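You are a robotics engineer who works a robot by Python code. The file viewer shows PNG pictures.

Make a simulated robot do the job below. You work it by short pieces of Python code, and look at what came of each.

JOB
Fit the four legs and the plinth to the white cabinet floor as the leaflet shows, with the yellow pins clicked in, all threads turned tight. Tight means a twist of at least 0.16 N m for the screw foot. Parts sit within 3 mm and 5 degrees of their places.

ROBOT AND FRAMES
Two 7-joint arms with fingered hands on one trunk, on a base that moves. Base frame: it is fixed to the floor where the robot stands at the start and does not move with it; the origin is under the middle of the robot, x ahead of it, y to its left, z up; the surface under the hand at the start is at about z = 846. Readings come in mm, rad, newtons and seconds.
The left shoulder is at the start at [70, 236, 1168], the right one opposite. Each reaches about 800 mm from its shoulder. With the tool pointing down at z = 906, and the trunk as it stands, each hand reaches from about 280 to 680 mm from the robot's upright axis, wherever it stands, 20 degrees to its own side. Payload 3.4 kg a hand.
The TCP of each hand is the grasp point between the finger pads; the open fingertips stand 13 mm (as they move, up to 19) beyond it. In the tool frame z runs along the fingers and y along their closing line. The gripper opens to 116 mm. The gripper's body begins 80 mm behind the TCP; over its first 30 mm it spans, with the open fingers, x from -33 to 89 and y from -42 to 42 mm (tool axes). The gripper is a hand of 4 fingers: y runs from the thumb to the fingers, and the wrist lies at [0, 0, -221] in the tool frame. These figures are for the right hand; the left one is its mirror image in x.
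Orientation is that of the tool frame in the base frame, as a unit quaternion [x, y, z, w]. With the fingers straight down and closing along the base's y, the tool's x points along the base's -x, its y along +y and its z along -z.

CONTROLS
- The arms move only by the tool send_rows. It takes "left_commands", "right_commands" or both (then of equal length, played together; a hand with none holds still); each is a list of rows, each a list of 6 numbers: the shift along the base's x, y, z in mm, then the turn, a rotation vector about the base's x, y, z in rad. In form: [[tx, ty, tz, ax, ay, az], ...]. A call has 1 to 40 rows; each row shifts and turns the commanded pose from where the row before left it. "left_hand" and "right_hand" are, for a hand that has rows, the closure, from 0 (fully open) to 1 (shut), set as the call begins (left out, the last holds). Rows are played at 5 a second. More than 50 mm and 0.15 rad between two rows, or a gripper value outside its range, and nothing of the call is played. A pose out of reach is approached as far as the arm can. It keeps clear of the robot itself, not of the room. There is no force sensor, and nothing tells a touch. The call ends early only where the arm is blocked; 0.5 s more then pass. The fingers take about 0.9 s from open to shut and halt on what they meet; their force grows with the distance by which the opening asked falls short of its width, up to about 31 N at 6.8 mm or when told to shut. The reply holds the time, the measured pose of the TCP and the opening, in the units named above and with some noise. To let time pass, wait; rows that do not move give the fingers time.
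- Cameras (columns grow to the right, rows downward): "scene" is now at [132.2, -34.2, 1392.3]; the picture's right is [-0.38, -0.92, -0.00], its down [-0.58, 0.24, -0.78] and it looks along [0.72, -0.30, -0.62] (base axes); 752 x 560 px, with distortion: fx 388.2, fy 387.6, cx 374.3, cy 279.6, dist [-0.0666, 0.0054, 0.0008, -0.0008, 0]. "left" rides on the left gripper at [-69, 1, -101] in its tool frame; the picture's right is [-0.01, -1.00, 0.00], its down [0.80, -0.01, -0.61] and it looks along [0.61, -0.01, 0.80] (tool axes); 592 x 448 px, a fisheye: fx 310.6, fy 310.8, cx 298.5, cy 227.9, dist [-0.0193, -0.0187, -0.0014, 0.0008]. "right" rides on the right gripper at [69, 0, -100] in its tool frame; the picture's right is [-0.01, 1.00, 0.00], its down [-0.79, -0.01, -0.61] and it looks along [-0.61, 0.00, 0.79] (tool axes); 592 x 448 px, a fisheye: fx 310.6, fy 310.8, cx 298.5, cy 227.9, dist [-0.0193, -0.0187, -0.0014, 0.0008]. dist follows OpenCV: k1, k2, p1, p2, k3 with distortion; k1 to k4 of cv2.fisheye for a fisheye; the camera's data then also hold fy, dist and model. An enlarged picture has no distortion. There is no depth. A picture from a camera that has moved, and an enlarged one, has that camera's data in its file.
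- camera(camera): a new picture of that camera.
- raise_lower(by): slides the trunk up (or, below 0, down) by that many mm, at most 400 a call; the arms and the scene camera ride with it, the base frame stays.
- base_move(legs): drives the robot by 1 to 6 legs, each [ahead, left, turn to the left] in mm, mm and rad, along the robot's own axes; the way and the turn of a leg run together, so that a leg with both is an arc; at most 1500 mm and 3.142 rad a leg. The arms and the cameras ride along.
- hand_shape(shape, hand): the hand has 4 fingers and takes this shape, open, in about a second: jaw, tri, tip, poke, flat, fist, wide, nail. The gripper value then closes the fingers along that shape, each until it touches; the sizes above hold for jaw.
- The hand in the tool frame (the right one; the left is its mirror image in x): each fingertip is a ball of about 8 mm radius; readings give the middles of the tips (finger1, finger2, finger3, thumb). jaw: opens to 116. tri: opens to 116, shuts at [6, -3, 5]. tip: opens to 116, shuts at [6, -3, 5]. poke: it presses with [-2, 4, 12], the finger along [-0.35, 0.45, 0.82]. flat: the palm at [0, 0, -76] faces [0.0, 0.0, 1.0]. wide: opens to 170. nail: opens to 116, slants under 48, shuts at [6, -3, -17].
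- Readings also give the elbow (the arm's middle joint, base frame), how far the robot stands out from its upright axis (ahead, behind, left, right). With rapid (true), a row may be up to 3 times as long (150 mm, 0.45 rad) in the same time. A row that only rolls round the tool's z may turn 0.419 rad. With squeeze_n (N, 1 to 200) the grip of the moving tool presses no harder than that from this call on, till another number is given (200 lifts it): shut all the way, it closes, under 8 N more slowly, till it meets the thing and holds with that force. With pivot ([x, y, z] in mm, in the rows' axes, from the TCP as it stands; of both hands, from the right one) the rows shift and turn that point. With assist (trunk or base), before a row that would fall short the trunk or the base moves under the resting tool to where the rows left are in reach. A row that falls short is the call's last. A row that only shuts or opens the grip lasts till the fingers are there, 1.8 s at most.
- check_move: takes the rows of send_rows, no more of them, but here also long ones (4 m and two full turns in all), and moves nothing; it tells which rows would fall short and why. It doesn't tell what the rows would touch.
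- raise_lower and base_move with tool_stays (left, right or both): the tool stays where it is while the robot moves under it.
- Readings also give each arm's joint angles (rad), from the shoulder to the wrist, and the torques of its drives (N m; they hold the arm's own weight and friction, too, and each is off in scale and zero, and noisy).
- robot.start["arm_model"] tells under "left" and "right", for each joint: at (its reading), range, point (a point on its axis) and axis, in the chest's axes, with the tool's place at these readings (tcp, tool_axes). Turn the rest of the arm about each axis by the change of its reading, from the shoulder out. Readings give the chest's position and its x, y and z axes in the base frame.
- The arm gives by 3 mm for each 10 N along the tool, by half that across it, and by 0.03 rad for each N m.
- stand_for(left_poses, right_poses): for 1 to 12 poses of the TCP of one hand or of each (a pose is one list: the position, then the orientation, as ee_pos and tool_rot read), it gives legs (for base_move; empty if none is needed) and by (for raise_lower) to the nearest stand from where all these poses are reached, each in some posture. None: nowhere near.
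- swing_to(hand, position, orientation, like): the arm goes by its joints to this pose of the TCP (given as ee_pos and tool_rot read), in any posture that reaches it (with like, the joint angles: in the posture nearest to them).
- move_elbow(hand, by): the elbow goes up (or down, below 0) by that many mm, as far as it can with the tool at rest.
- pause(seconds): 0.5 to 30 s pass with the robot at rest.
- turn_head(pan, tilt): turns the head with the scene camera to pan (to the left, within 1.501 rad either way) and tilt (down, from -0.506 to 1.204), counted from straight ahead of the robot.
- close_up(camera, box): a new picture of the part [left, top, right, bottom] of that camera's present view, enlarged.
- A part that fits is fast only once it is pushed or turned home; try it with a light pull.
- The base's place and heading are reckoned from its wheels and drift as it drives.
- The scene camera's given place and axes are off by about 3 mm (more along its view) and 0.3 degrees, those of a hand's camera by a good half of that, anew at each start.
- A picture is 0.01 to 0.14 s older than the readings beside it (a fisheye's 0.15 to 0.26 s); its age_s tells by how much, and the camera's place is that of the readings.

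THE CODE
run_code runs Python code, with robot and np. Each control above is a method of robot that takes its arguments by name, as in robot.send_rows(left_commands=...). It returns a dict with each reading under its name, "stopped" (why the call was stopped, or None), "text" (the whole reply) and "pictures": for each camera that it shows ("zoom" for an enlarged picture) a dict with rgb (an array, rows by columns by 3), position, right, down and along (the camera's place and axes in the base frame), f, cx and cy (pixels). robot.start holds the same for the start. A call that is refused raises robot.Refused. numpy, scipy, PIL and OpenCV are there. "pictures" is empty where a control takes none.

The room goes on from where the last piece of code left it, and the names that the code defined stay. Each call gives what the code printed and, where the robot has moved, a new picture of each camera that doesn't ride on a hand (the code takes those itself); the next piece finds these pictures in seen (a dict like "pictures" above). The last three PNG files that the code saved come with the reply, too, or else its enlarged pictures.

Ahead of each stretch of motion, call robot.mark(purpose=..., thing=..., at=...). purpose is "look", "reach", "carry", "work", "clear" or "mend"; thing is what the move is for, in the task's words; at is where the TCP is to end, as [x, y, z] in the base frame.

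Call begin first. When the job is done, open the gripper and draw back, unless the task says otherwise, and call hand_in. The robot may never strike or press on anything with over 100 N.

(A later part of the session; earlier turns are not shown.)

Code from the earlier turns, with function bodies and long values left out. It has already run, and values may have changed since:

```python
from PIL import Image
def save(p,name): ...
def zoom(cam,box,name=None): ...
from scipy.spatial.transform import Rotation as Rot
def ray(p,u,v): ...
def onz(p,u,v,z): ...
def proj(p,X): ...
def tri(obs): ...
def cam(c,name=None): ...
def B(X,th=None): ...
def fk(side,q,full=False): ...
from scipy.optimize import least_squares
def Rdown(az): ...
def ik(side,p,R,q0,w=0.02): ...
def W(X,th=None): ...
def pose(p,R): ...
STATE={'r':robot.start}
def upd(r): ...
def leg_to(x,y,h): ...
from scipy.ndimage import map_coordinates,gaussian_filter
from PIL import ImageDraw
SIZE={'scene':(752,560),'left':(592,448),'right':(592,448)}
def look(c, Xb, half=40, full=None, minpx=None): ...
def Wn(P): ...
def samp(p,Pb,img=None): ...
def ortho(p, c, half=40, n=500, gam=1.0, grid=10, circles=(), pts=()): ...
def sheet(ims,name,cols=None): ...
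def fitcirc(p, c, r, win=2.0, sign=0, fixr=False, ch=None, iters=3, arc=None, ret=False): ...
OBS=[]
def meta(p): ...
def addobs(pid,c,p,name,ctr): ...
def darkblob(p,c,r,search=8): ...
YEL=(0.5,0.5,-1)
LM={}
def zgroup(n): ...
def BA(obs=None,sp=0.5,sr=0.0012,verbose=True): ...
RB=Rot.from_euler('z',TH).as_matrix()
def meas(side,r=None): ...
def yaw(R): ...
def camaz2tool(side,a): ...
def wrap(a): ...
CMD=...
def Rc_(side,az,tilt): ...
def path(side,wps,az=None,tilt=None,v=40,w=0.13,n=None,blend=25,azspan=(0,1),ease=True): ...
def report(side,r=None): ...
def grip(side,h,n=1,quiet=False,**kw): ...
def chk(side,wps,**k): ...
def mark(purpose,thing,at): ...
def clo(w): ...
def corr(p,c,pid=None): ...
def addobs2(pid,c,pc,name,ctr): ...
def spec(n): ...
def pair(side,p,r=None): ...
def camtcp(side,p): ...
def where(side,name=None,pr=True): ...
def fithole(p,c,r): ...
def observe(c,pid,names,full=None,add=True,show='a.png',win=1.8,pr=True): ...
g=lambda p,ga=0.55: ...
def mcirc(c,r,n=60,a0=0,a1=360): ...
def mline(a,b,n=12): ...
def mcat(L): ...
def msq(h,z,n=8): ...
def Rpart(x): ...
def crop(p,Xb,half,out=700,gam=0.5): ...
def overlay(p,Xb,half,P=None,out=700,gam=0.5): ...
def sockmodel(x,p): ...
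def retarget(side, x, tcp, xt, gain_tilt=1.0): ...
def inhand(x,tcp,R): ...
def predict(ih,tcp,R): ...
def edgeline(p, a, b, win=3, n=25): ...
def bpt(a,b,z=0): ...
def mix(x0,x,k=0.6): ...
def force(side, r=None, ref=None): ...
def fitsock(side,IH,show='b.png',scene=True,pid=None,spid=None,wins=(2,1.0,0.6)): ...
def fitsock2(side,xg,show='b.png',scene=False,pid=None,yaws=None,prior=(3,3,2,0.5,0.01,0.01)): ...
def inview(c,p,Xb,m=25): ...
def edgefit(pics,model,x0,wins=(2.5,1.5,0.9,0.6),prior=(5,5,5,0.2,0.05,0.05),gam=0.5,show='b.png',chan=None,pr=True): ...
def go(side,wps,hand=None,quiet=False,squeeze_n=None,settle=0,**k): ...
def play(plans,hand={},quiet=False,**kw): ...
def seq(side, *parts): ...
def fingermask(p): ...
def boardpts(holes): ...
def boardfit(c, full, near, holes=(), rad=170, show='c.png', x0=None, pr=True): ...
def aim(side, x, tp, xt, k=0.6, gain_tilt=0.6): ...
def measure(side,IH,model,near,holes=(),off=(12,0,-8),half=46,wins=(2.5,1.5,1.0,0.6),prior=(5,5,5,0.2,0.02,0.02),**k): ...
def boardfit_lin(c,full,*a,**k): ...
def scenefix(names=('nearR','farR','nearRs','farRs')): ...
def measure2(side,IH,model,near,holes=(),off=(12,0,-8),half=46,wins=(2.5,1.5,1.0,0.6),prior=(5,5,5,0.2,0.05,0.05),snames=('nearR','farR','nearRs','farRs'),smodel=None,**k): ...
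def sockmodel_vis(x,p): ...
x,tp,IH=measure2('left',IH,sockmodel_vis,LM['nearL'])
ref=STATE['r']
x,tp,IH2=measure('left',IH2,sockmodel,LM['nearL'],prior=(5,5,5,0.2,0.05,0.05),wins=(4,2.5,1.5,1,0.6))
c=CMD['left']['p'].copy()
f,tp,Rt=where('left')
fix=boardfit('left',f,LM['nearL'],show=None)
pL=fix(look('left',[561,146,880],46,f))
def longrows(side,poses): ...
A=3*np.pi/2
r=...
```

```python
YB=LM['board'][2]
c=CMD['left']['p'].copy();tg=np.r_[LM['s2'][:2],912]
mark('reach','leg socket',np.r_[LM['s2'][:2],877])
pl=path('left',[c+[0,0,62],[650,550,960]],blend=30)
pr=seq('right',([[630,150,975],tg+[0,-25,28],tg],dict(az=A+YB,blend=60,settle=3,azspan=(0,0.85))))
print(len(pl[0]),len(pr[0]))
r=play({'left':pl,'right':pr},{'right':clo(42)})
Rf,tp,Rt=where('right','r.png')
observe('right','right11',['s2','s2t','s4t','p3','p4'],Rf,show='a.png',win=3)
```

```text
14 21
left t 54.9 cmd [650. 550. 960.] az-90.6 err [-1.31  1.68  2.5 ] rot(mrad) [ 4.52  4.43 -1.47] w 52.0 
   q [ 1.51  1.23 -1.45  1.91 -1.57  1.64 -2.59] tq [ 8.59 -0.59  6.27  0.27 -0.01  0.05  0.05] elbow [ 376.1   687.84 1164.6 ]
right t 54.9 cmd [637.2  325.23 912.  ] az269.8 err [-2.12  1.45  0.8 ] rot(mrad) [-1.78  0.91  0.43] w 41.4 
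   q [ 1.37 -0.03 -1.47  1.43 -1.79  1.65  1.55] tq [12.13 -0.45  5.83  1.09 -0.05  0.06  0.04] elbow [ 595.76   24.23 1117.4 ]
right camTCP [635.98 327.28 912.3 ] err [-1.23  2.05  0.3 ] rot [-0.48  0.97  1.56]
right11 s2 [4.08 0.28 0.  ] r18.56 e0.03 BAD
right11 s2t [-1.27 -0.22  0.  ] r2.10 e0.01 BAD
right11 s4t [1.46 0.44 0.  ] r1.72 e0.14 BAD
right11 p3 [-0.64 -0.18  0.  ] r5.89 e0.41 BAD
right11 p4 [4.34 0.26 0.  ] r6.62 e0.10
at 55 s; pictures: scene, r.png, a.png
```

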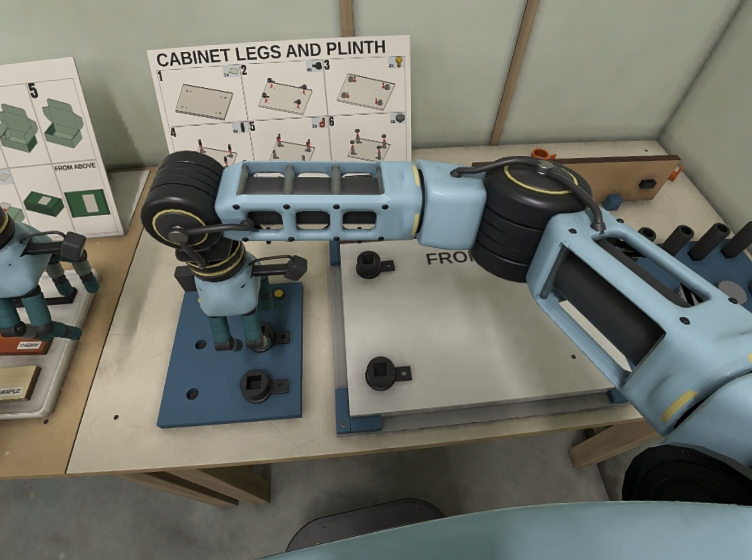

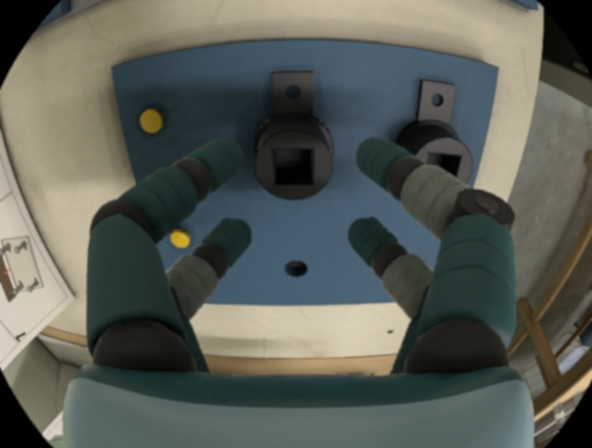

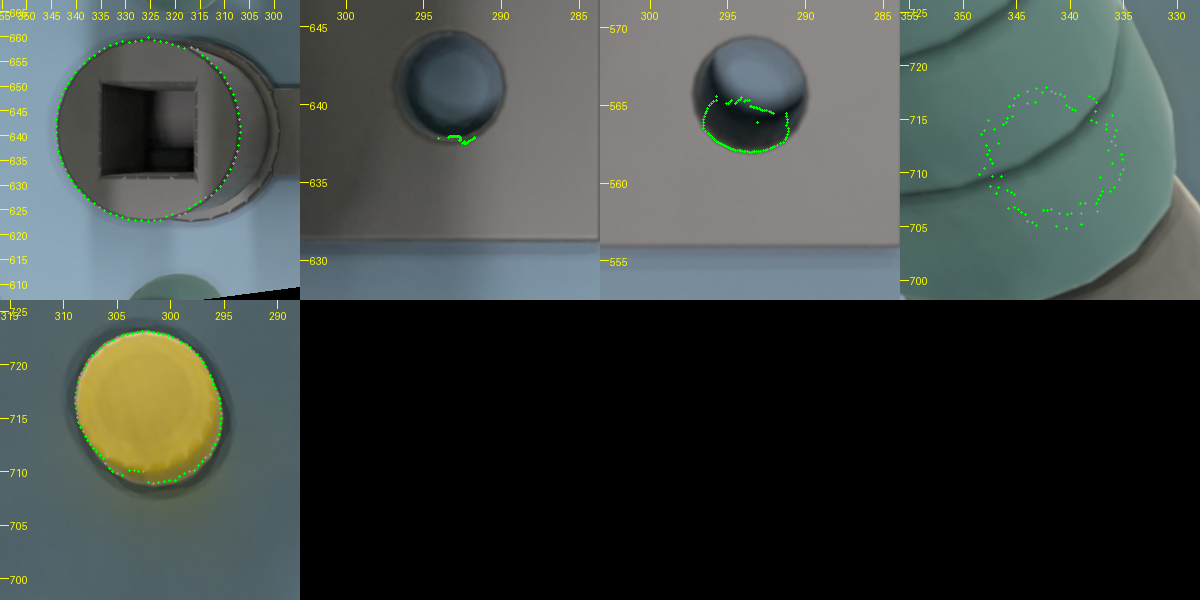

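```python
OBS[:]=[o for o in OBS if o['pid']!='right11']
for n,r_,sg,ch in [('s2',18.3,0,None),('s2t',3.6,0,None),('s4t',3.6,0,None),('p4',6.4,-1,YEL),('p2',6.4,-1,YEL)]:
    p=corr(look('right',LM[n],r_*1.5+8,Rf),'right');c1,rr,e=fitcirc(p,LM[n]+[4.1,0.2,0],r_,1.0,sg,ch=ch);print(n,c1-LM[n],rr,e)
    if e<0.12: addobs2('right11','right',p,n,c1)
BA(sp=1.0,sr=0.002)
def fitsock2(side,xg,show='b.png',yaws=None,prior=(3,3,3,0.5,0.01,0.01),wins=(2.5,1.5,1.0,0.6)):
    f,tp,Rt=where(side);xg=np.array(xg,float);d=Rpart(xg)@[12,0,-8]
    p=corr(look(side,xg[:3]+d,46,f),side)
    if yaws is not None:
        g=gaussian_filter(255*(p['rgb'].mean(2)/255)**0.8,2);gm=np.hypot(*np.gradient(g));best=[]
        for y in yaws:
            xx=xg.copy();xx[3]+=np.radians(y);M=sockmodel(xx,p)[0][70:];best.append(samp(p,M@Rpart(xx).T+xx[:3],gm).mean())
        xg[3]+=np.radians(yaws[int(np.argmax(best))])
    return edgefit([p],sockmodel,xg,wins=wins,prior=prior,show=show,gam=0.8),tp,Rt
x,tp,Rt=fitsock2('right',[*(LM['s2']+[1.5,0,0]),-np.pi/2,0,0],prior=(3,3,3,0.5,0.003,0.003));print('offset',x[:3]-tp)
```

```text
s2 [4.08 0.27 0.  ] 18.560637828785406 0.03368091502570431
s2t [ 4.18 -0.31  0.  ] 3.3822488751514066 0.08232394197951409
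s4t [ 3.61 -0.03  0.  ] 3.7533448528911686 0.012468384842409733
p4 [4.38 0.29 0.  ] 6.589195408202192 0.06422827589801802
p2 [4.36 0.93 0.  ] 6.569985751296394 0.04326456649259923
cost 19.95492837181927 board [654.16   2.45  -4.4  863.85]
{'left': array([ 1.26,  0.56, -0.82, -0.32,  1.81, -0.59]), 'right': array([-0.81,  0.87,  2.62,  0.21, -0.48, -0.45]), 'scene': array([-0.88,  2.52, -0.92,  0.16,  2.25,  4.59])}
  left1 [ 0.81 -1.18 -0.45  0.4  -1.09 -0.56]
  left2 [-0.21 -0.64  0.1  -0.72 -0.08  0.77]
  left4 [0.12 0.32 0.26 0.88 1.25 0.32]
  left5 [-0.23  0.44  0.53  0.77  0.22  0.14]
  left9 [ 0.97  1.29 -0.08  0.79 -0.61  0.4 ]
  right1 [-0.46 -2.01  0.4  -0.53 -0.14  1.09]
  right11 [-0.71  1.   -0.48 -0.48  0.27 -1.04]
  scene1 [-0.07  0.3  -0.22 -0.35 -0.02 -0.22]
  scene10 [-0.06 -0.   -0.07  0.15 -0.06 -0.28]
  scene4 [-0.05  0.1  -0.03  0.1  -0.05 -0.21]
  scene5 [-0.01  0.09  0.01  0.09 -0.05 -0.22]
  scene9 [-0.05  0.02  0.02  0.11  0.03 -0.27]
worst [(1.1, 'left4', 'farLs'), (1.2, 'left1', 's2t'), (1.3, 'scene1', 's2t'), (1.5, 'right11', 's2t')]
right camTCP [635.88 327.21 912.35] err [-1.33  1.98  0.35] rot [-0.81  0.96  1.28]
pose [639.32 324.71 881.8 ] yaw -89.95 tilt 0.11 -0.01 deg med [0.08]
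offset [  3.44  -2.5  -30.55]
at 55 s; pictures: b.png
```

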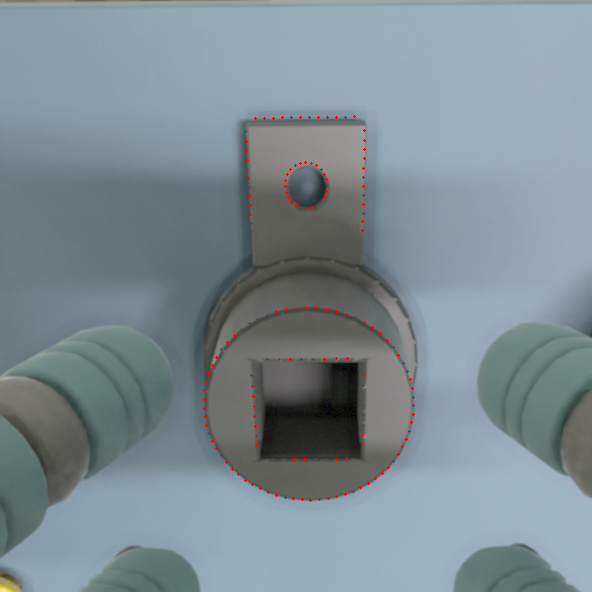

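```python
c=CMD['right']['p'].copy()
r=go('right',[c+[2.4,-1.8,-14],c+[2.4,-1.8,-34.5]],v=14,settle=2)
x,tp,Rt=fitsock2('right',x,prior=(3,3,3,0.5,0.003,0.003));print('offset',x[:3]-tp)
```

```text
right t 56.1 cmd [639.6  323.43 877.5 ] az269.8 err [-3.26  1.7   0.1 ] rot(mrad) [-3.56  1.82  0.43] w 41.4 
   q [ 1.32 -0.02 -1.52  1.41 -1.83  1.58  1.53] tq [11.3  -0.73  5.6   1.21 -0.14 -0.07  0.03] elbow [ 595.1    19.54 1103.3 ]
right camTCP [637.09 324.92 875.86] err [-2.51  1.49 -1.64] rot [-2.32  1.24  0.21]
pose [639.52 325.11 877.81] yaw -90.09 tilt 0.19 0.01 deg med [0.11]
offset [2.43 0.19 1.96]
at 56 s; pictures: scene, b.png
```

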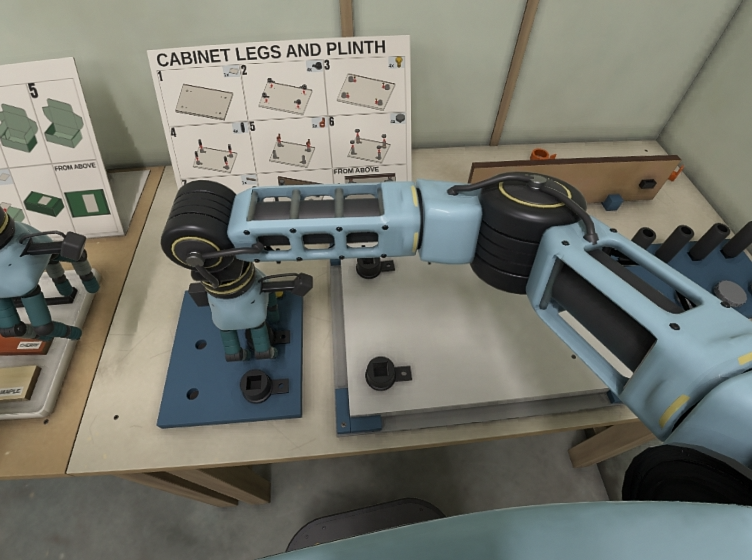

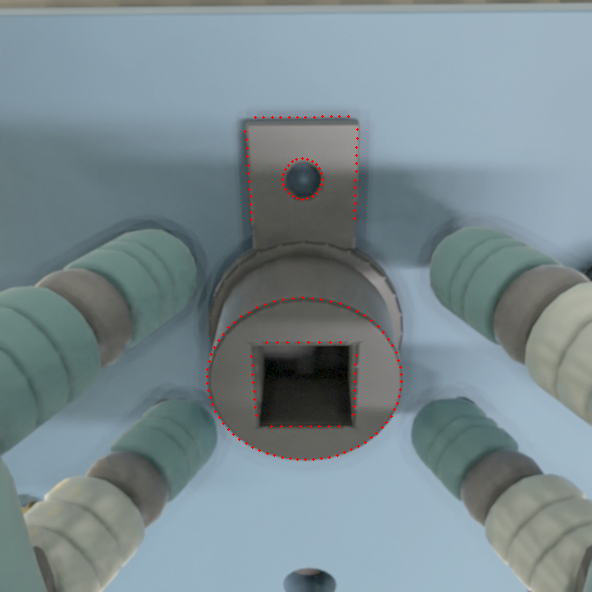

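```python
c=CMD['right']['p'].copy()
r=go('right',[c+[2.0,0.2,-1.5]],n=1,settle=1,quiet=True)
r=grip('right',1.0,squeeze_n=6);print(r['right_fingertips'])
x,tp,Rt=fitsock2('right',x,show='a.png',yaws=np.arange(-10,11,1.));print('offset',x[:3]-tp)
IH=inhand(x,tp,Rt)
```

```text
right t 58.3 cmd [641.6  323.63 876.  ] az269.8 err [-1.81  1.18  0.1 ] rot(mrad) [-1.78  0.91  0.43] w 15.3 
   q [ 1.32 -0.03 -1.52  1.4  -1.83  1.58  1.52] tq [11.78 -0.38  5.75  0.83 -0.19  0.15 -0.01] elbow [ 595.79   20.29 1103.7 ]
[[18.1, 13.9, 4.5], [-19.0, 15.4, 5.2], [-19.3, -16.2, 4.6], [18.7, -15.3, 4.2]]
right camTCP [639.38 324.76 876.13] err [-2.22  1.13  0.13] rot [-1.28  1.1   1.08]
pose [640.27 324.52 880.3 ] yaw -92.32 tilt -0.94 0.31 deg med [0.1]
offset [ 0.88 -0.23  4.17]
at 58 s; pictures: scene, a.png
```

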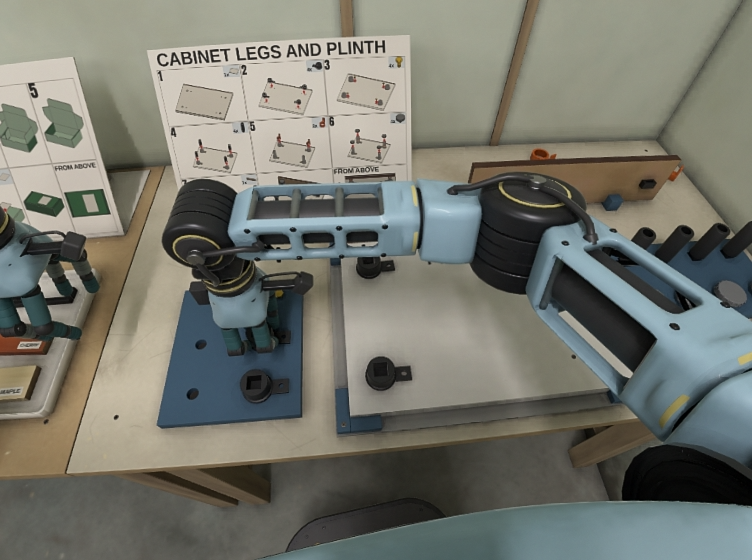

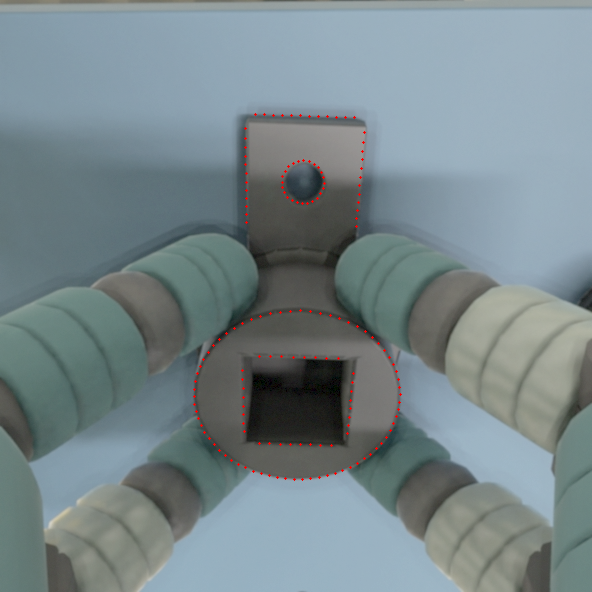

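```python
YB=LM['board'][2]
def cmd_for(side,IH,xt,az_near):
    # command that puts the held part (IH) at pose xt
    xt=np.array(xt,float);Rn=Rpart(xt)@IH[1].T;p=xt[:3]-Rn@IH[0]
    z=-Rn[:,2];ax=np.cross([0,0,1.],z);tl=ax/max(np.linalg.norm(ax),1e-9)*np.arcsin(np.linalg.norm(ax))
    R0=Rot.from_rotvec(-tl).as_matrix()@Rn;return p,az_near+wrap(yaw(R0)-camaz2tool(side,az_near)),tl
c=CMD['right']['p'].copy()
p,az,tl=cmd_for('right',IH,[*LM['farR'][:2],904,np.pi/2+YB,0,0],A+np.pi);print(p,np.degrees(az),tl)
mark('carry','leg socket',np.r_[LM['farR'][:2],884])
r=play({'right':seq('right',([c+[0,0,16]],dict(n=2,ease=False)),([c+[0,0,58],p+[0,0,32],p],dict(az=az,tilt=tl*0.5,blend=30,w=0.148,azspan=(0.03,0.97),settle=3)))})
print(r['right_fingertips'])
x,tp,IH=measure2('right',IH,sockmodel_vis,LM['farR'],snames=('nearR','nearRs'),gam=0.8);print('peg off',x[:3]+Rpart(x)@[0,0,-34]-LM['farR'])
```

```text
[ 746.85 -153.23  899.83] 451.91029633699264 [-0.02  0.    0.  ]
right t 65.3 cmd [ 746.85 -153.23  899.83] az451.9 err [-0.61  1.21  0.97] rot(mrad) [ 0.45  1.61 -0.11] w 16.2 
   q [ 1.33  1.26 -1.42  1.7  -1.66  1.5  -2.63] tq [ 9.06  2.77  6.27  0.19 -0.06  0.02  0.06] elbow [ 469.34 -283.   1147.9 ]
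[[19.2, 14.3, 4.2], [-19.0, 15.4, 5.2], [-19.3, -16.2, 4.6], [18.9, -15.0, 4.2]]
right camTCP [ 745.94 -150.39  900.5 ] err [-0.91  2.84  0.67] rot [ 3.24  1.9  -4.23]
board seen off by [-0.63  4.69 -1.01] mrad [-1.24  0.39 -0.5 ] n 54 med px 0.21
pose [ 745.5  -154.84  905.51] yaw 89.61 tilt 0.92 -0.30 deg med [0.1]
scene off [0.17 0.04 0.  ]
pose [ 745.47 -154.29  904.96] yaw 88.38 tilt -2.01 1.08 deg med [0.21, 0.19]
peg off [-1.15 -2.53  7.13]
at 65 s; pictures: scene, c.png, b.png
```

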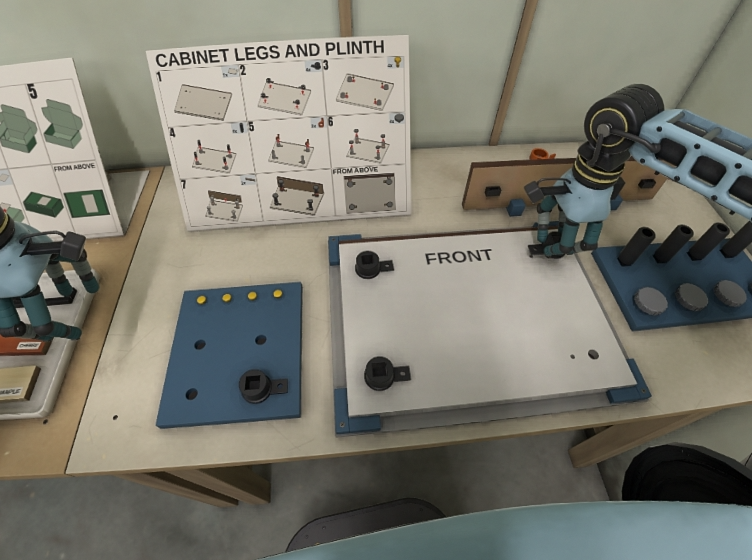

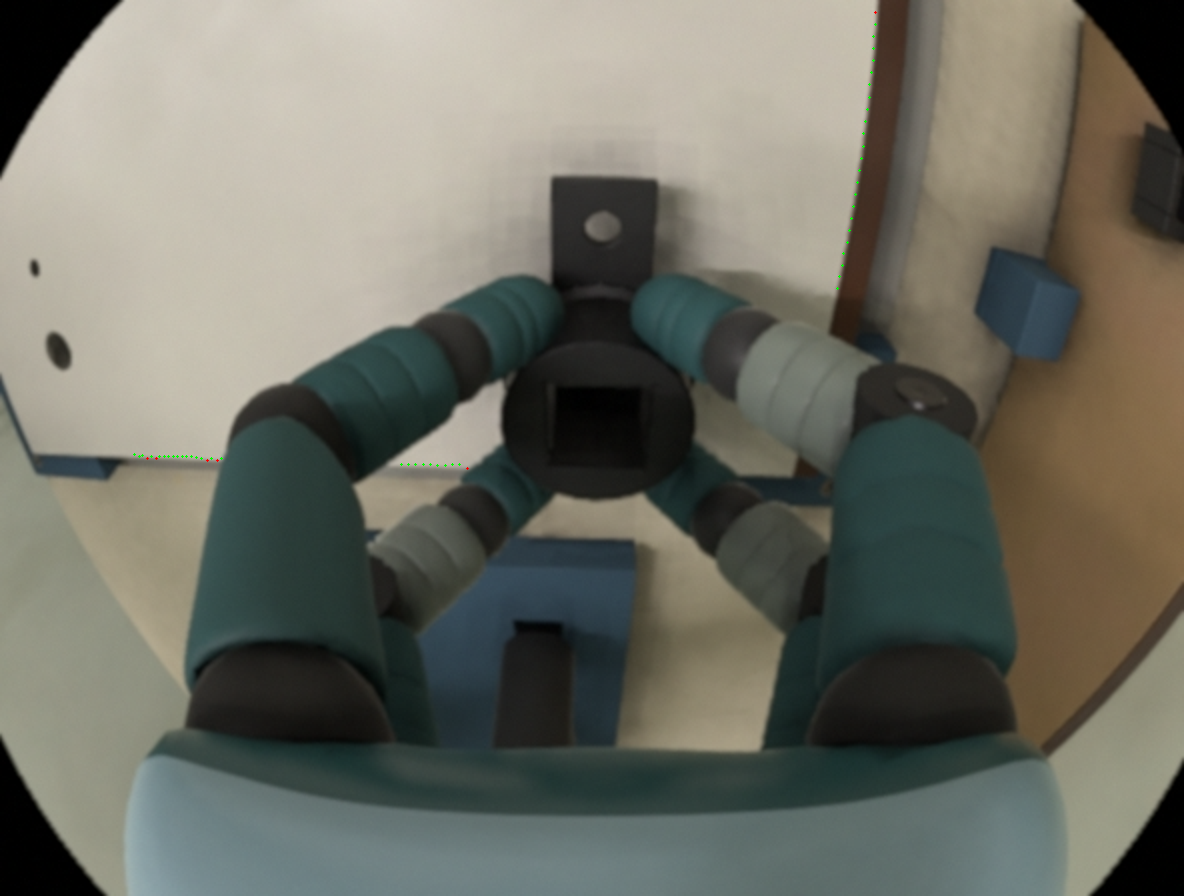

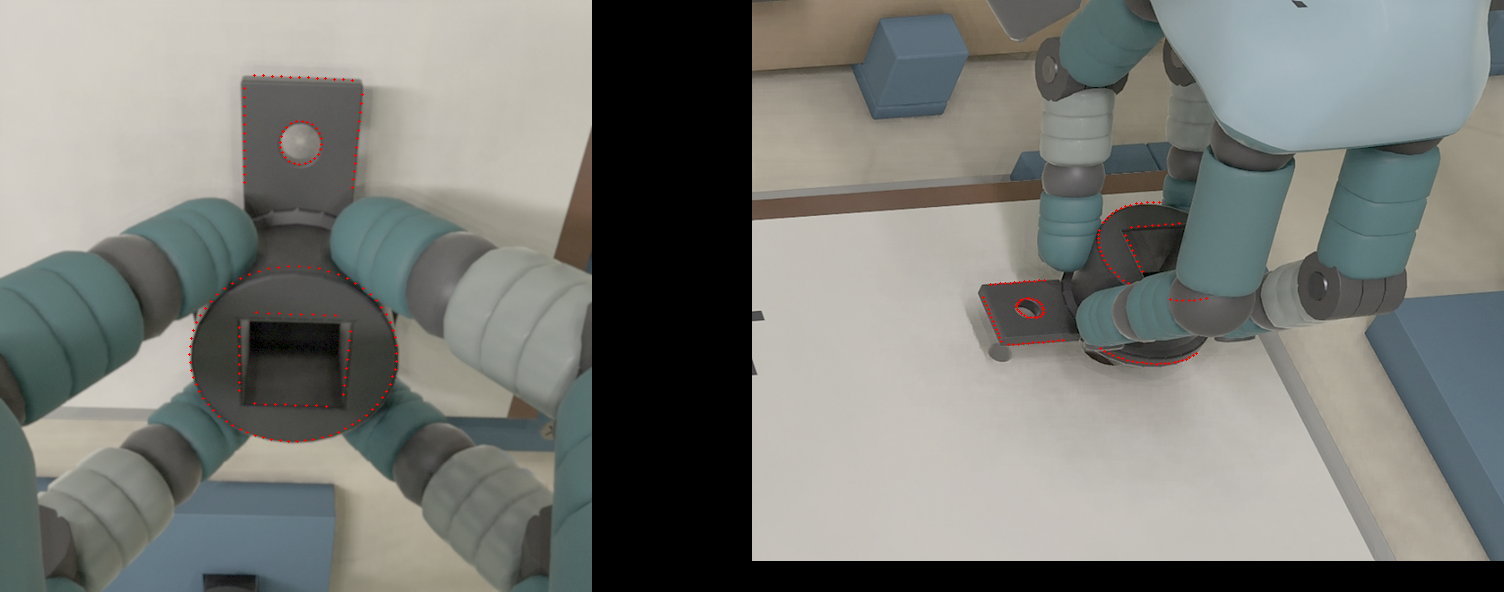

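```python
f,tp,Rt=where('right')
fix=boardfit('right',f,LM['farR'],['nearR','nearRs'],rad=260)
for n in ['nearR','nearRs']:
    q=fix(look('right',LM[n],18,f));print(n,fithole(q,LM[n],spec(n)['r'])[0]-LM[n])
q=fix(look('right',bpt(30,-200),25,f));print('right edge',edgeline(q,bpt(-20,-200),bpt(-50,-200),2.5),edgeline(q,bpt(42,-200),bpt(50,-200),2.5))
q=fix(look('right',bpt(150,-110),30,f));print('front edge',edgeline(q,bpt(150.2,-125),bpt(150.2,-95),2.5))
p=fix(look('right',x[:3]+[0,12,-8],46,f));x1=edgefit([p],sockmodel,STATE['x1'],wins=(2,1.2,0.6),gam=0.8,show='a.png')
ps=STATE['pics'][1];xs=edgefit([ps],sockmodel_vis,x1+[0,1,0,0,0,0],wins=(2,1.2,0.6),gam=0.8,prior=(3,3,0.02,0.05,0.01,0.01))
print(LM['farR'],fithole(ps,LM['farRs'],3.48)[:3],LM['farRs'])
```

```text
right camTCP [ 745.96 -150.51  900.53] err [-0.89  2.71  0.69] rot [ 2.89  1.87 -3.71]
board seen off by [-0.73  4.73 -0.86] mrad [-1.28  0.93 -0.93] n 138 med px 0.30
nearR [ 0.37 -0.79  0.  ]
nearRs [ 0.49 -0.74  0.  ]
code26:7: RuntimeWarning: invalid value encountered in scalar divide
  I=samp(p,a+(b-a)*t+np.outer(s,nr),g);D=np.abs(np.gradient(gaussian_filter(I,1.5)));j=D.argmax();w=D[max(0,j-4):j+5];out.append((s[max(0,j-4):j+5]*w).sum()/w.sum())
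right edge (np.float64(nan), np.float64(nan)) (np.float64(-1.0083371202174802), np.float64(0.005025003126955433))
front edge (np.float64(-0.16272010449420052), np.float64(0.003866282405954942))
pose [ 745.7  -154.84  905.51] yaw 89.73 tilt 0.90 -0.18 deg med [0.12]
pose [ 744.25 -152.91  905.51] yaw 90.18 tilt 1.07 -0.28 deg med [0.08]
[ 745.98 -152.95  863.85] (array([ 748.53, -121.44,  863.85]), np.float64(5.682122701881419), np.float64(0.02219541553443083)) [ 746.12 -120.95  863.85]
at 65 s; pictures: c.png, a.png, b.png
```

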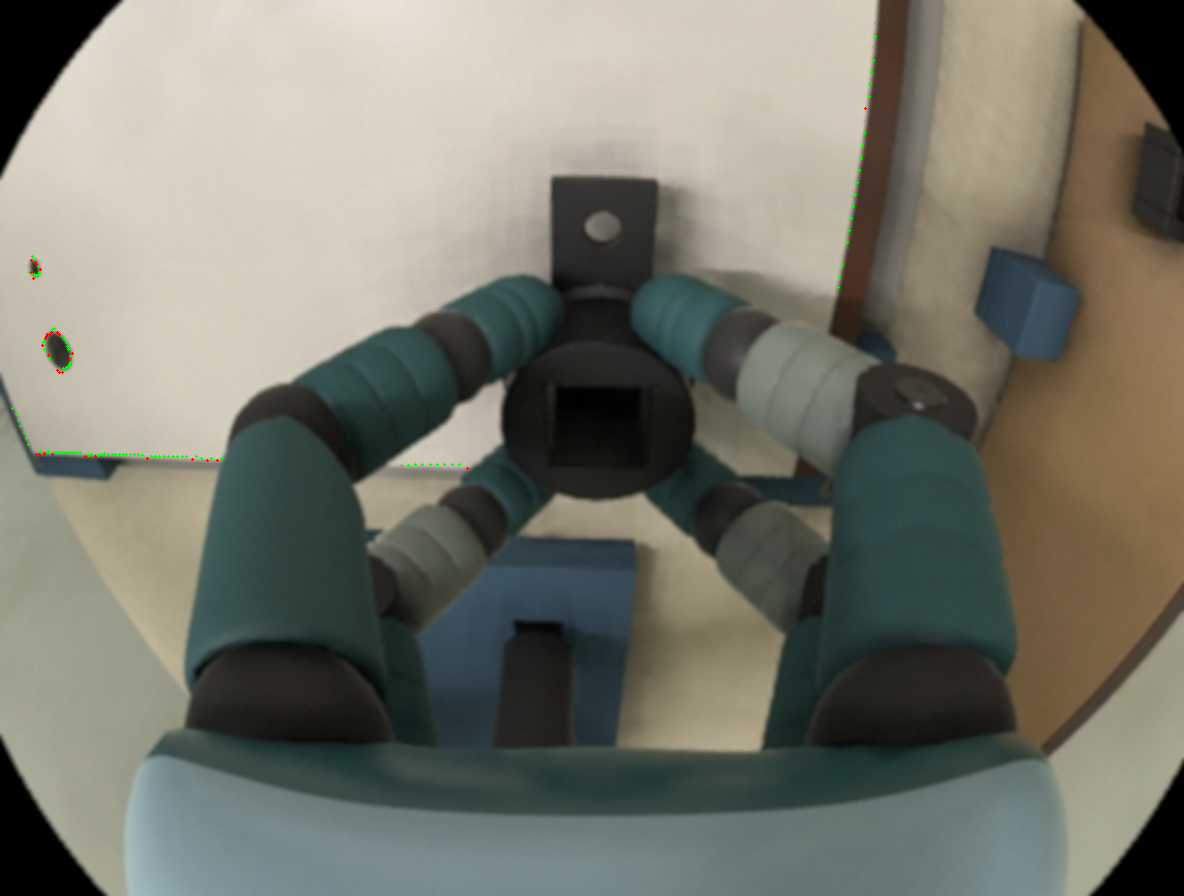

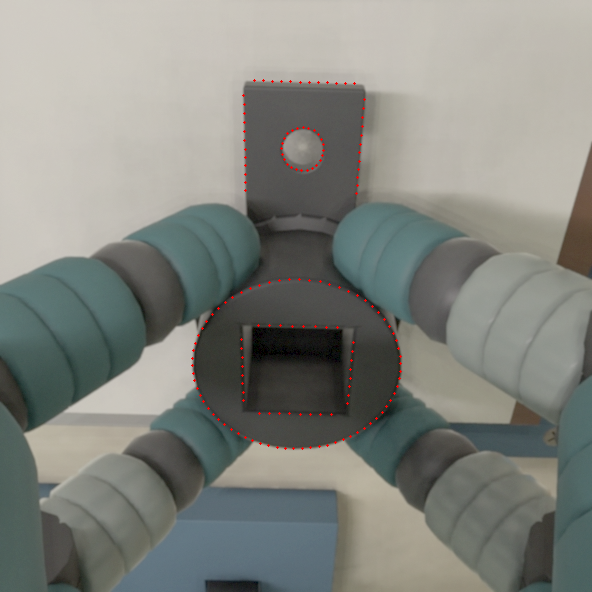

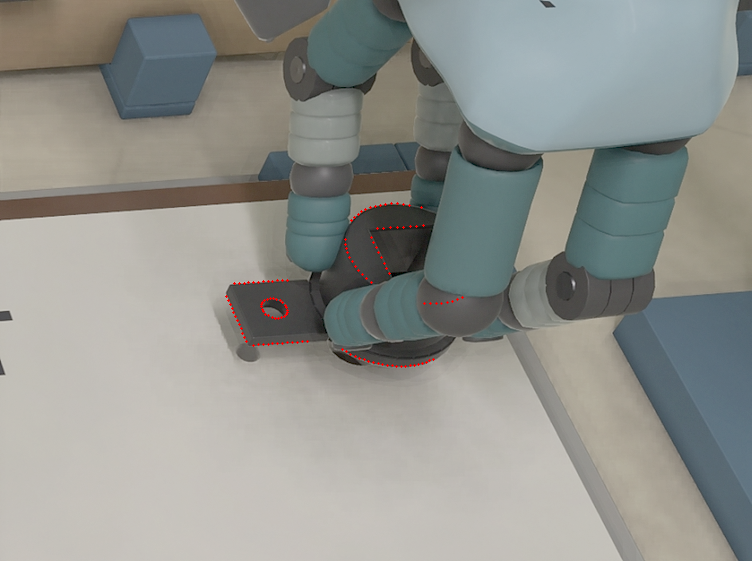

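```python
def _edges(p,P,T,I,x,win,refb=None,minstep=7):
    rgb=gaussian_filter(p['rgb'].astype(float),(0.7,0.7,0));g=rgb.mean(2);hh,ww=g.shape;R=Rpart(x);s=np.linspace(-win,win,33)
    Q=(P[:,None]+s[None,:,None]*I[:,None]).reshape(-1,3)@R.T+x[:3]
    V=samp(p,Q,g).reshape(len(P),33);ins=samp(p,(P+I*(win+0.8))@R.T+x[:3],rgb)
    b=ins.mean(1);ref=np.percentile(b,75) if refb is None else refb;ok=(b>0.66*ref)&(np.ptp(ins,axis=1)<0.19*b)&(ins[:,1]-ins[:,0]<3)
    for sg in(-1,1):
        uv=proj(p,Wn((P+sg*I*(win+1))@R.T+x[:3]));ok&=(uv[:,0]>2)&(uv[:,0]<ww-3)&(uv[:,1]>2)&(uv[:,1]<hh-3)
    out=samp(p,(P-I*win)@R.T+x[:3],rgb);ok&=~(out[:,1]-out[:,0]>9)|(out[:,2]>out[:,1]+6)
    D=np.gradient(V,axis=1);Dm=D.max(1,keepdims=True)
    pk=(D[:,1:-1]>=D[:,:-2])&(D[:,1:-1]>=D[:,2:])&(D[:,1:-1]>0.4*Dm);j=31-np.argmax(pk[:,::-1],1);ok&=pk.any(1);i=np.arange(len(j));y0,y1,y2=D[i,j-1],D[i,j],D[i,j+1]
    off=s[j]+np.clip(0.5*(y0-y2)/(y0-2*y1+y2-1e-9),-1,1)*(s[1]-s[0]);ok&=y1/(s[1]-s[0])>minstep
    return (P+off[:,None]*I)@R.T+x[:3],ok,ref
def boardfit(c,full,near,holes=(),rad=270,show='c.png',pr=True):
    p=corr(full,c);P,T,I=boardpts(holes);u,v,t,z=LM['board'];xb=np.array([u,v,z,t,0,0.])
    Pw=P@Rpart(xb).T+xb[:3];uv=proj(p,Wn(Pw));dd=Wn(Pw)-p['position']
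    k=(np.linalg.norm((Pw-near)[:,:2],axis=1)<rad)&((dd@p['along'])/np.linalg.norm(dd,axis=1)>0.53);P,T,I=P[k],T[k],I[k]
    cen=Rpart(xb).T@(np.array(near,float)-xb[:3]);cen[2]=0;o=B(p['position'])
    def pose(y):
        xx=np.r_[0,0,0,t+y[3],y[4],y[5]];xx[:3]=xb[:3]+Rpart(xb)@cen+y[:3]-Rpart(xx)@cen;return xx
    def solve(y,P,T,E,fs):
        d=E-o;L=np.linalg.norm(d,axis=1);n=np.cross(d,T@Rpart(pose(y)).T);n/=np.linalg.norm(n,axis=1,keepdims=True)
        e_=lambda y:(((P@Rpart(pose(y)).T+pose(y)[:3])-E)*n).sum(1)*150/L
        def f(y): e=e_(y);return np.r_[np.sign(e)*fs*np.sqrt(np.log1p((e/fs)**2)),y/np.array([3,3,1.5,.005,.004,.004])*0.25]
        y=least_squares(f,y,x_scale=[1,1,1,.01,.01,.01]).x;return y,e_(y)
    y=np.zeros(6)
    for win in(5.0,2.5):
        E,ok,ref=_edges(p,P,T,I,pose(y),win);y,e=solve(y,P[ok],T[ok],E[ok],win*0.15)
    P,T,I=P[ok],T[ok],I[ok];uv=proj(p,Wn(P@Rpart(pose(y)).T+pose(y)[:3]));cell=np.floor(uv/90).astype(int);tiles=[];w,h=SIZE[c]
    for cl in {tuple(a) for a in cell}:
        m=(cell==cl).all(1)
        if m.sum()<4: continue
        ce=(uv[m].min(0)+uv[m].max(0))/2;hf=max(35,np.ptp(uv[m],axis=0).max()/2+12)
        try: tiles.append((corr(zoom(c,[max(0,ce[0]-hf),max(0,ce[1]-hf),min(w,ce[0]+hf),min(h,ce[1]+hf)]),c),m))
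        except robot.Refused: pass
    for win in(2.0,1.2):
        A_=[(P[m][ok],T[m][ok],E[ok]) for q,m in tiles for E,ok,_ in [_edges(q,P[m],T[m],I[m],pose(y),win,ref*0.8,12)]]
        P2,T2,E2=[np.concatenate([a[i] for a in A_]) for i in range(3)];y,e=solve(y,P2,T2,E2,0.15)
    x=pose(y)
    if show:
        im=Image.fromarray(p['rgb'].astype(np.uint8)).resize((int(w*1.5),int(h*1.5)),Image.BICUBIC);d=ImageDraw.Draw(im)
        for a,ee in zip(proj(p,Wn(E2))*1.5+0.25,e): d.ellipse([a[0]-1,a[1]-1,a[0]+1,a[1]+1],fill=(0,255,0) if abs(ee)<0.25 else (255,0,0))
        im.save(show)
    if pr: print('board seen off by',y[:3],'mrad',y[3:]*1000,'n',len(e),'med mm %.2f'%np.median(np.abs(e)))
    dR=RB@Rpart(xb)@Rpart(x).T@RB.T;a,b_=W(x[:3]),W(xb[:3])
    def fix(q):
        q=corr(q,c);q['position']=b_+dR@(q['position']-a)
        for kx in('right','down','along'): q[kx]=dR@q[kx]
        return q
    fix.y=y;return fix
import time;t0=time.time()
fix=boardfit('right',f,LM['farR'],['nearR','nearRs']);print(time.time()-t0)
p=fix(look('right',x[:3]+[0,12,-8],46,f));x1=edgefit([p],sockmodel,x1,wins=(2,1.2,0.6),gam=0.8,show=None)
x=edgefit([p,ps],sockmodel_vis,x1,wins=(1.5,1.0,0.6),gam=0.8,prior=(5,5,5,0.2,0.02,0.02))
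sheet([overlay(ps,LM['farRs']+[0,-15,5],40,np.r_[mcirc(LM['farRs'],3.48,24)[0],mcirc(LM['farR'],7.96,40)[0]])],'a.png')
```

```text
board seen off by [-0.67  3.61 -0.87] mrad [-2.69  0.52 -2.13] n 141 med mm 0.04
7.506049156188965
pose [ 745.65 -153.75  905.53] yaw 89.91 tilt 0.94 -0.39 deg med [0.13]
pose [ 745.49 -154.14  904.48] yaw 89.42 tilt -0.15 0.35 deg med [0.19, 0.14]
at 65 s; pictures: c.png, b.png, a.png
```

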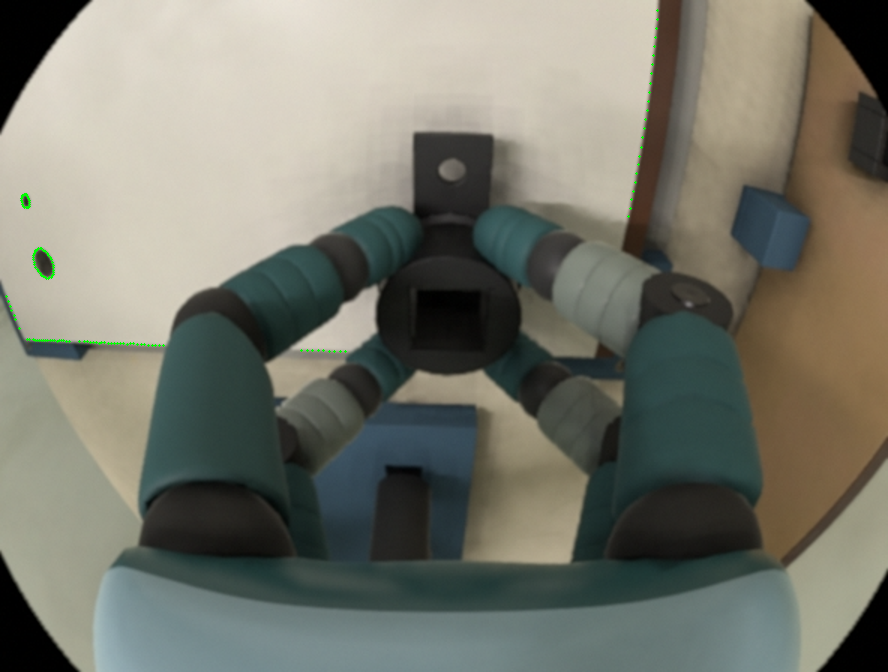

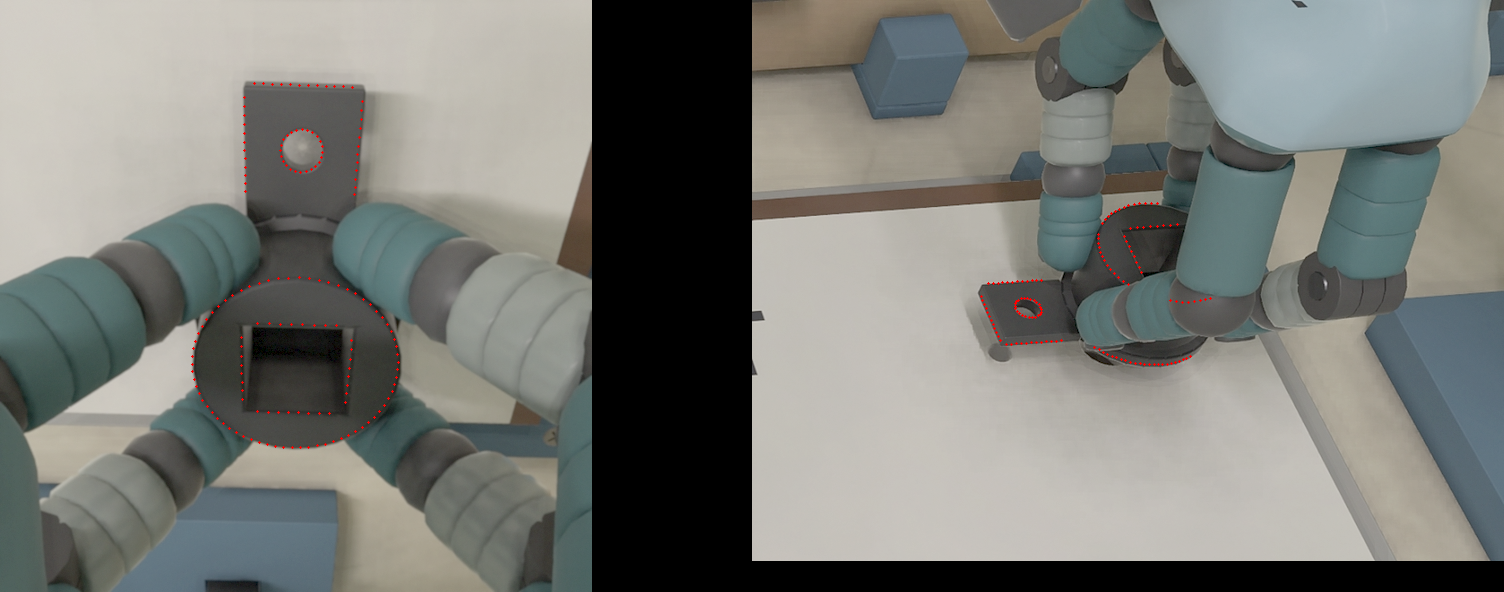

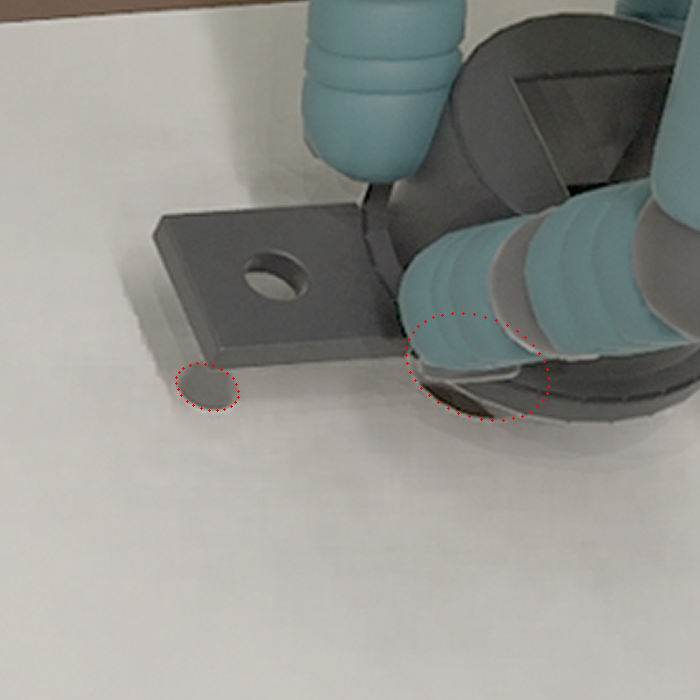

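```python
xm=(x+x1)/2;xm[:3]=x[:3];xr=xm.copy();xr[:3]+=fix.y[:3];IH=inhand(xr,tp,Rt)
ref=STATE['r'];c=CMD['right']['p'].copy()
r=play({'right':seq('right',([c+[0.5,0.9,-4.5]],dict(n=2)),([c+[0.5,0.9,-10]],dict(n=3,ease=False,settle=2)))})
print('F',force('right',r,ref))
x,tp,IH2=measure('right',IH,sockmodel,LM['farR'],['nearR','nearRs'],prior=(5,5,5,0.2,0.05,0.05),gam=0.8);print('peg off',x[:3]+Rpart(x)@[0,0,-34]-LM['farR'],IH2[0]-IH[0])
```

```text
right t 66.7 cmd [ 747.35 -152.33  889.83] az451.9 err [-0.48  1.15  1.97] rot(mrad) [ 0.45  1.6  -2.82] w 16.5 
   q [ 1.31  1.25 -1.42  1.69 -1.67  1.48 -2.63] tq [ 7.46  0.78  4.76  0.38  0.42 -0.18  0.  ] elbow [ 469.94 -279.58 1143.8 ]
F [ 0.18 -2.33  4.78]
right camTCP [ 747.56 -148.33  891.59] err [0.21 3.99 1.76] rot [ 2.11  0.13 -1.67]
board seen off by [ 0.81  4.26 -1.12] mrad [-0.24  0.99 -2.62] n 133 med mm 0.04
pose [ 746.27 -151.88  897.24] yaw 90.07 tilt 0.03 0.35 deg med [0.11]
peg off [ 0.09  1.09 -0.61] [ 0.7   0.69 -1.45]
at 67 s; pictures: scene, c.png, b.png
```

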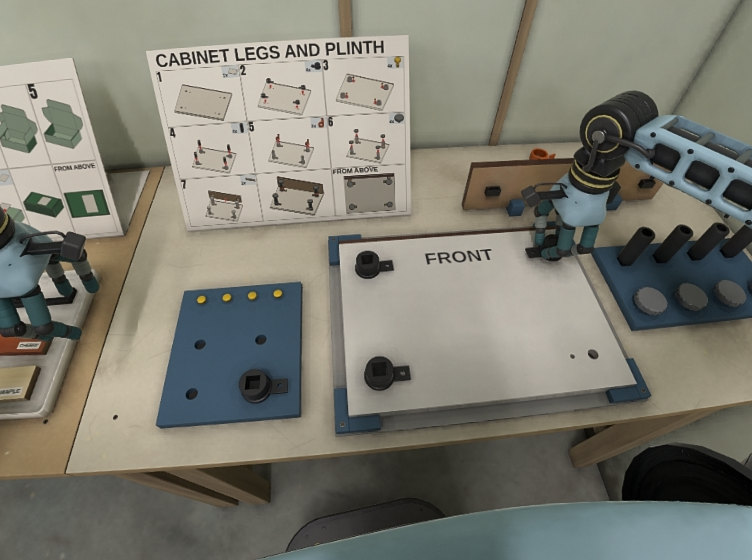

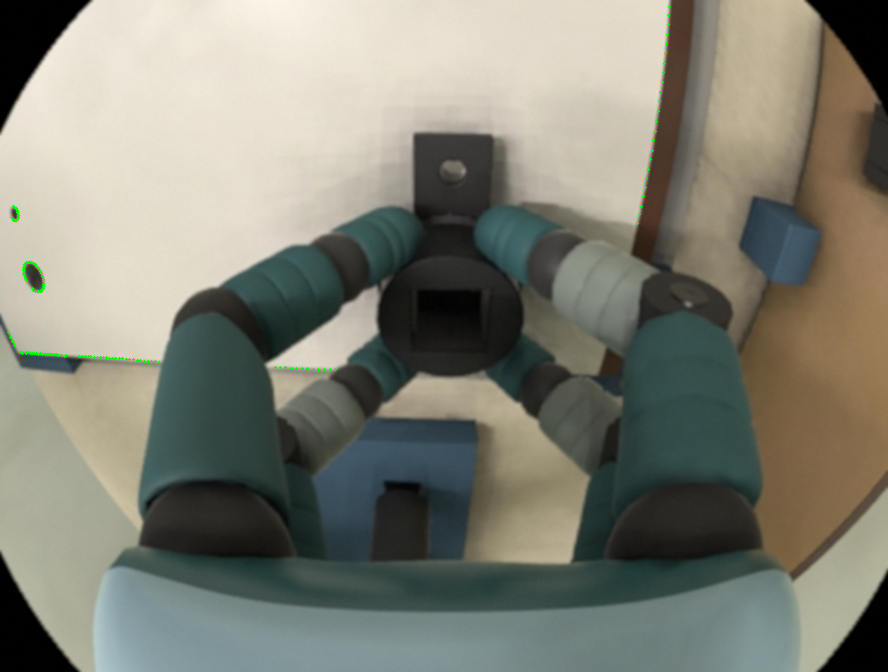

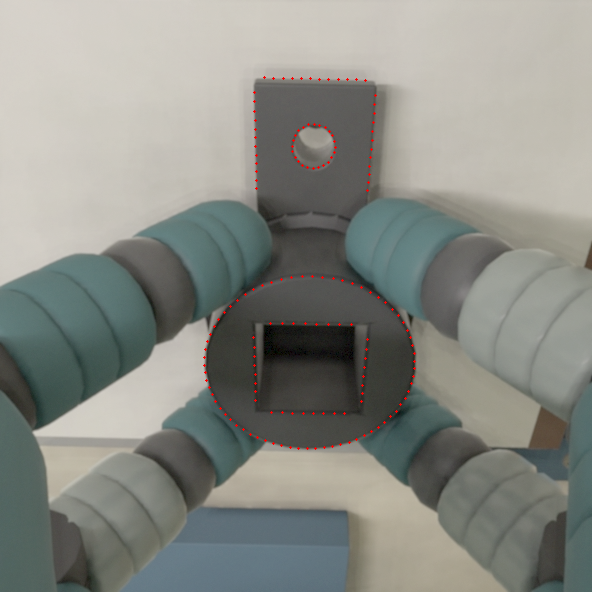

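```python
c=CMD['right']['p'].copy()
r=play({'right':seq('right',([c+[-0.3,-1.0,0]],dict(n=1)),([c+[-0.3,-1.0,-3.5]],dict(n=2,ease=False,settle=2)))})
print('F',force('right',r,ref))
x,tp,IH2=measure('right',IH2,sockmodel,LM['farR'],['nearR','nearRs'],prior=(5,5,5,0.2,0.05,0.05),gam=0.8);print('peg off',x[:3]+Rpart(x)@[0,0,-34]-LM['farR'],IH2[0]-IH[0])
```

```text
right t 67.9 cmd [ 747.05 -153.33  886.33] az451.9 err [-0.74  2.23  0.57] rot(mrad) [ 2.25  0.72 -2.81] w 14.2 
   q [ 1.3   1.26 -1.43  1.69 -1.67  1.47 -2.63] tq [8.01 2.83 5.25 0.55 0.32 0.48 0.01] elbow [ 471.36 -284.24 1147.5 ]
F [ 2.66 -0.37  1.04]
right camTCP [ 746.2  -151.53  886.97] err [-0.85  1.8   0.64] rot [ 3.6   0.14 -3.55]
board seen off by [-0.42  1.69 -0.91] mrad [-1.72  2.25 -3.47] n 120 med mm 0.04
pose [ 746.24 -152.36  892.09] yaw 89.83 tilt -0.15 -0.06 deg med [0.1]
peg off [ 0.29  0.5  -5.77] [ 0.85  0.79 -1.13]
at 68 s; pictures: scene, c.png, b.png
```

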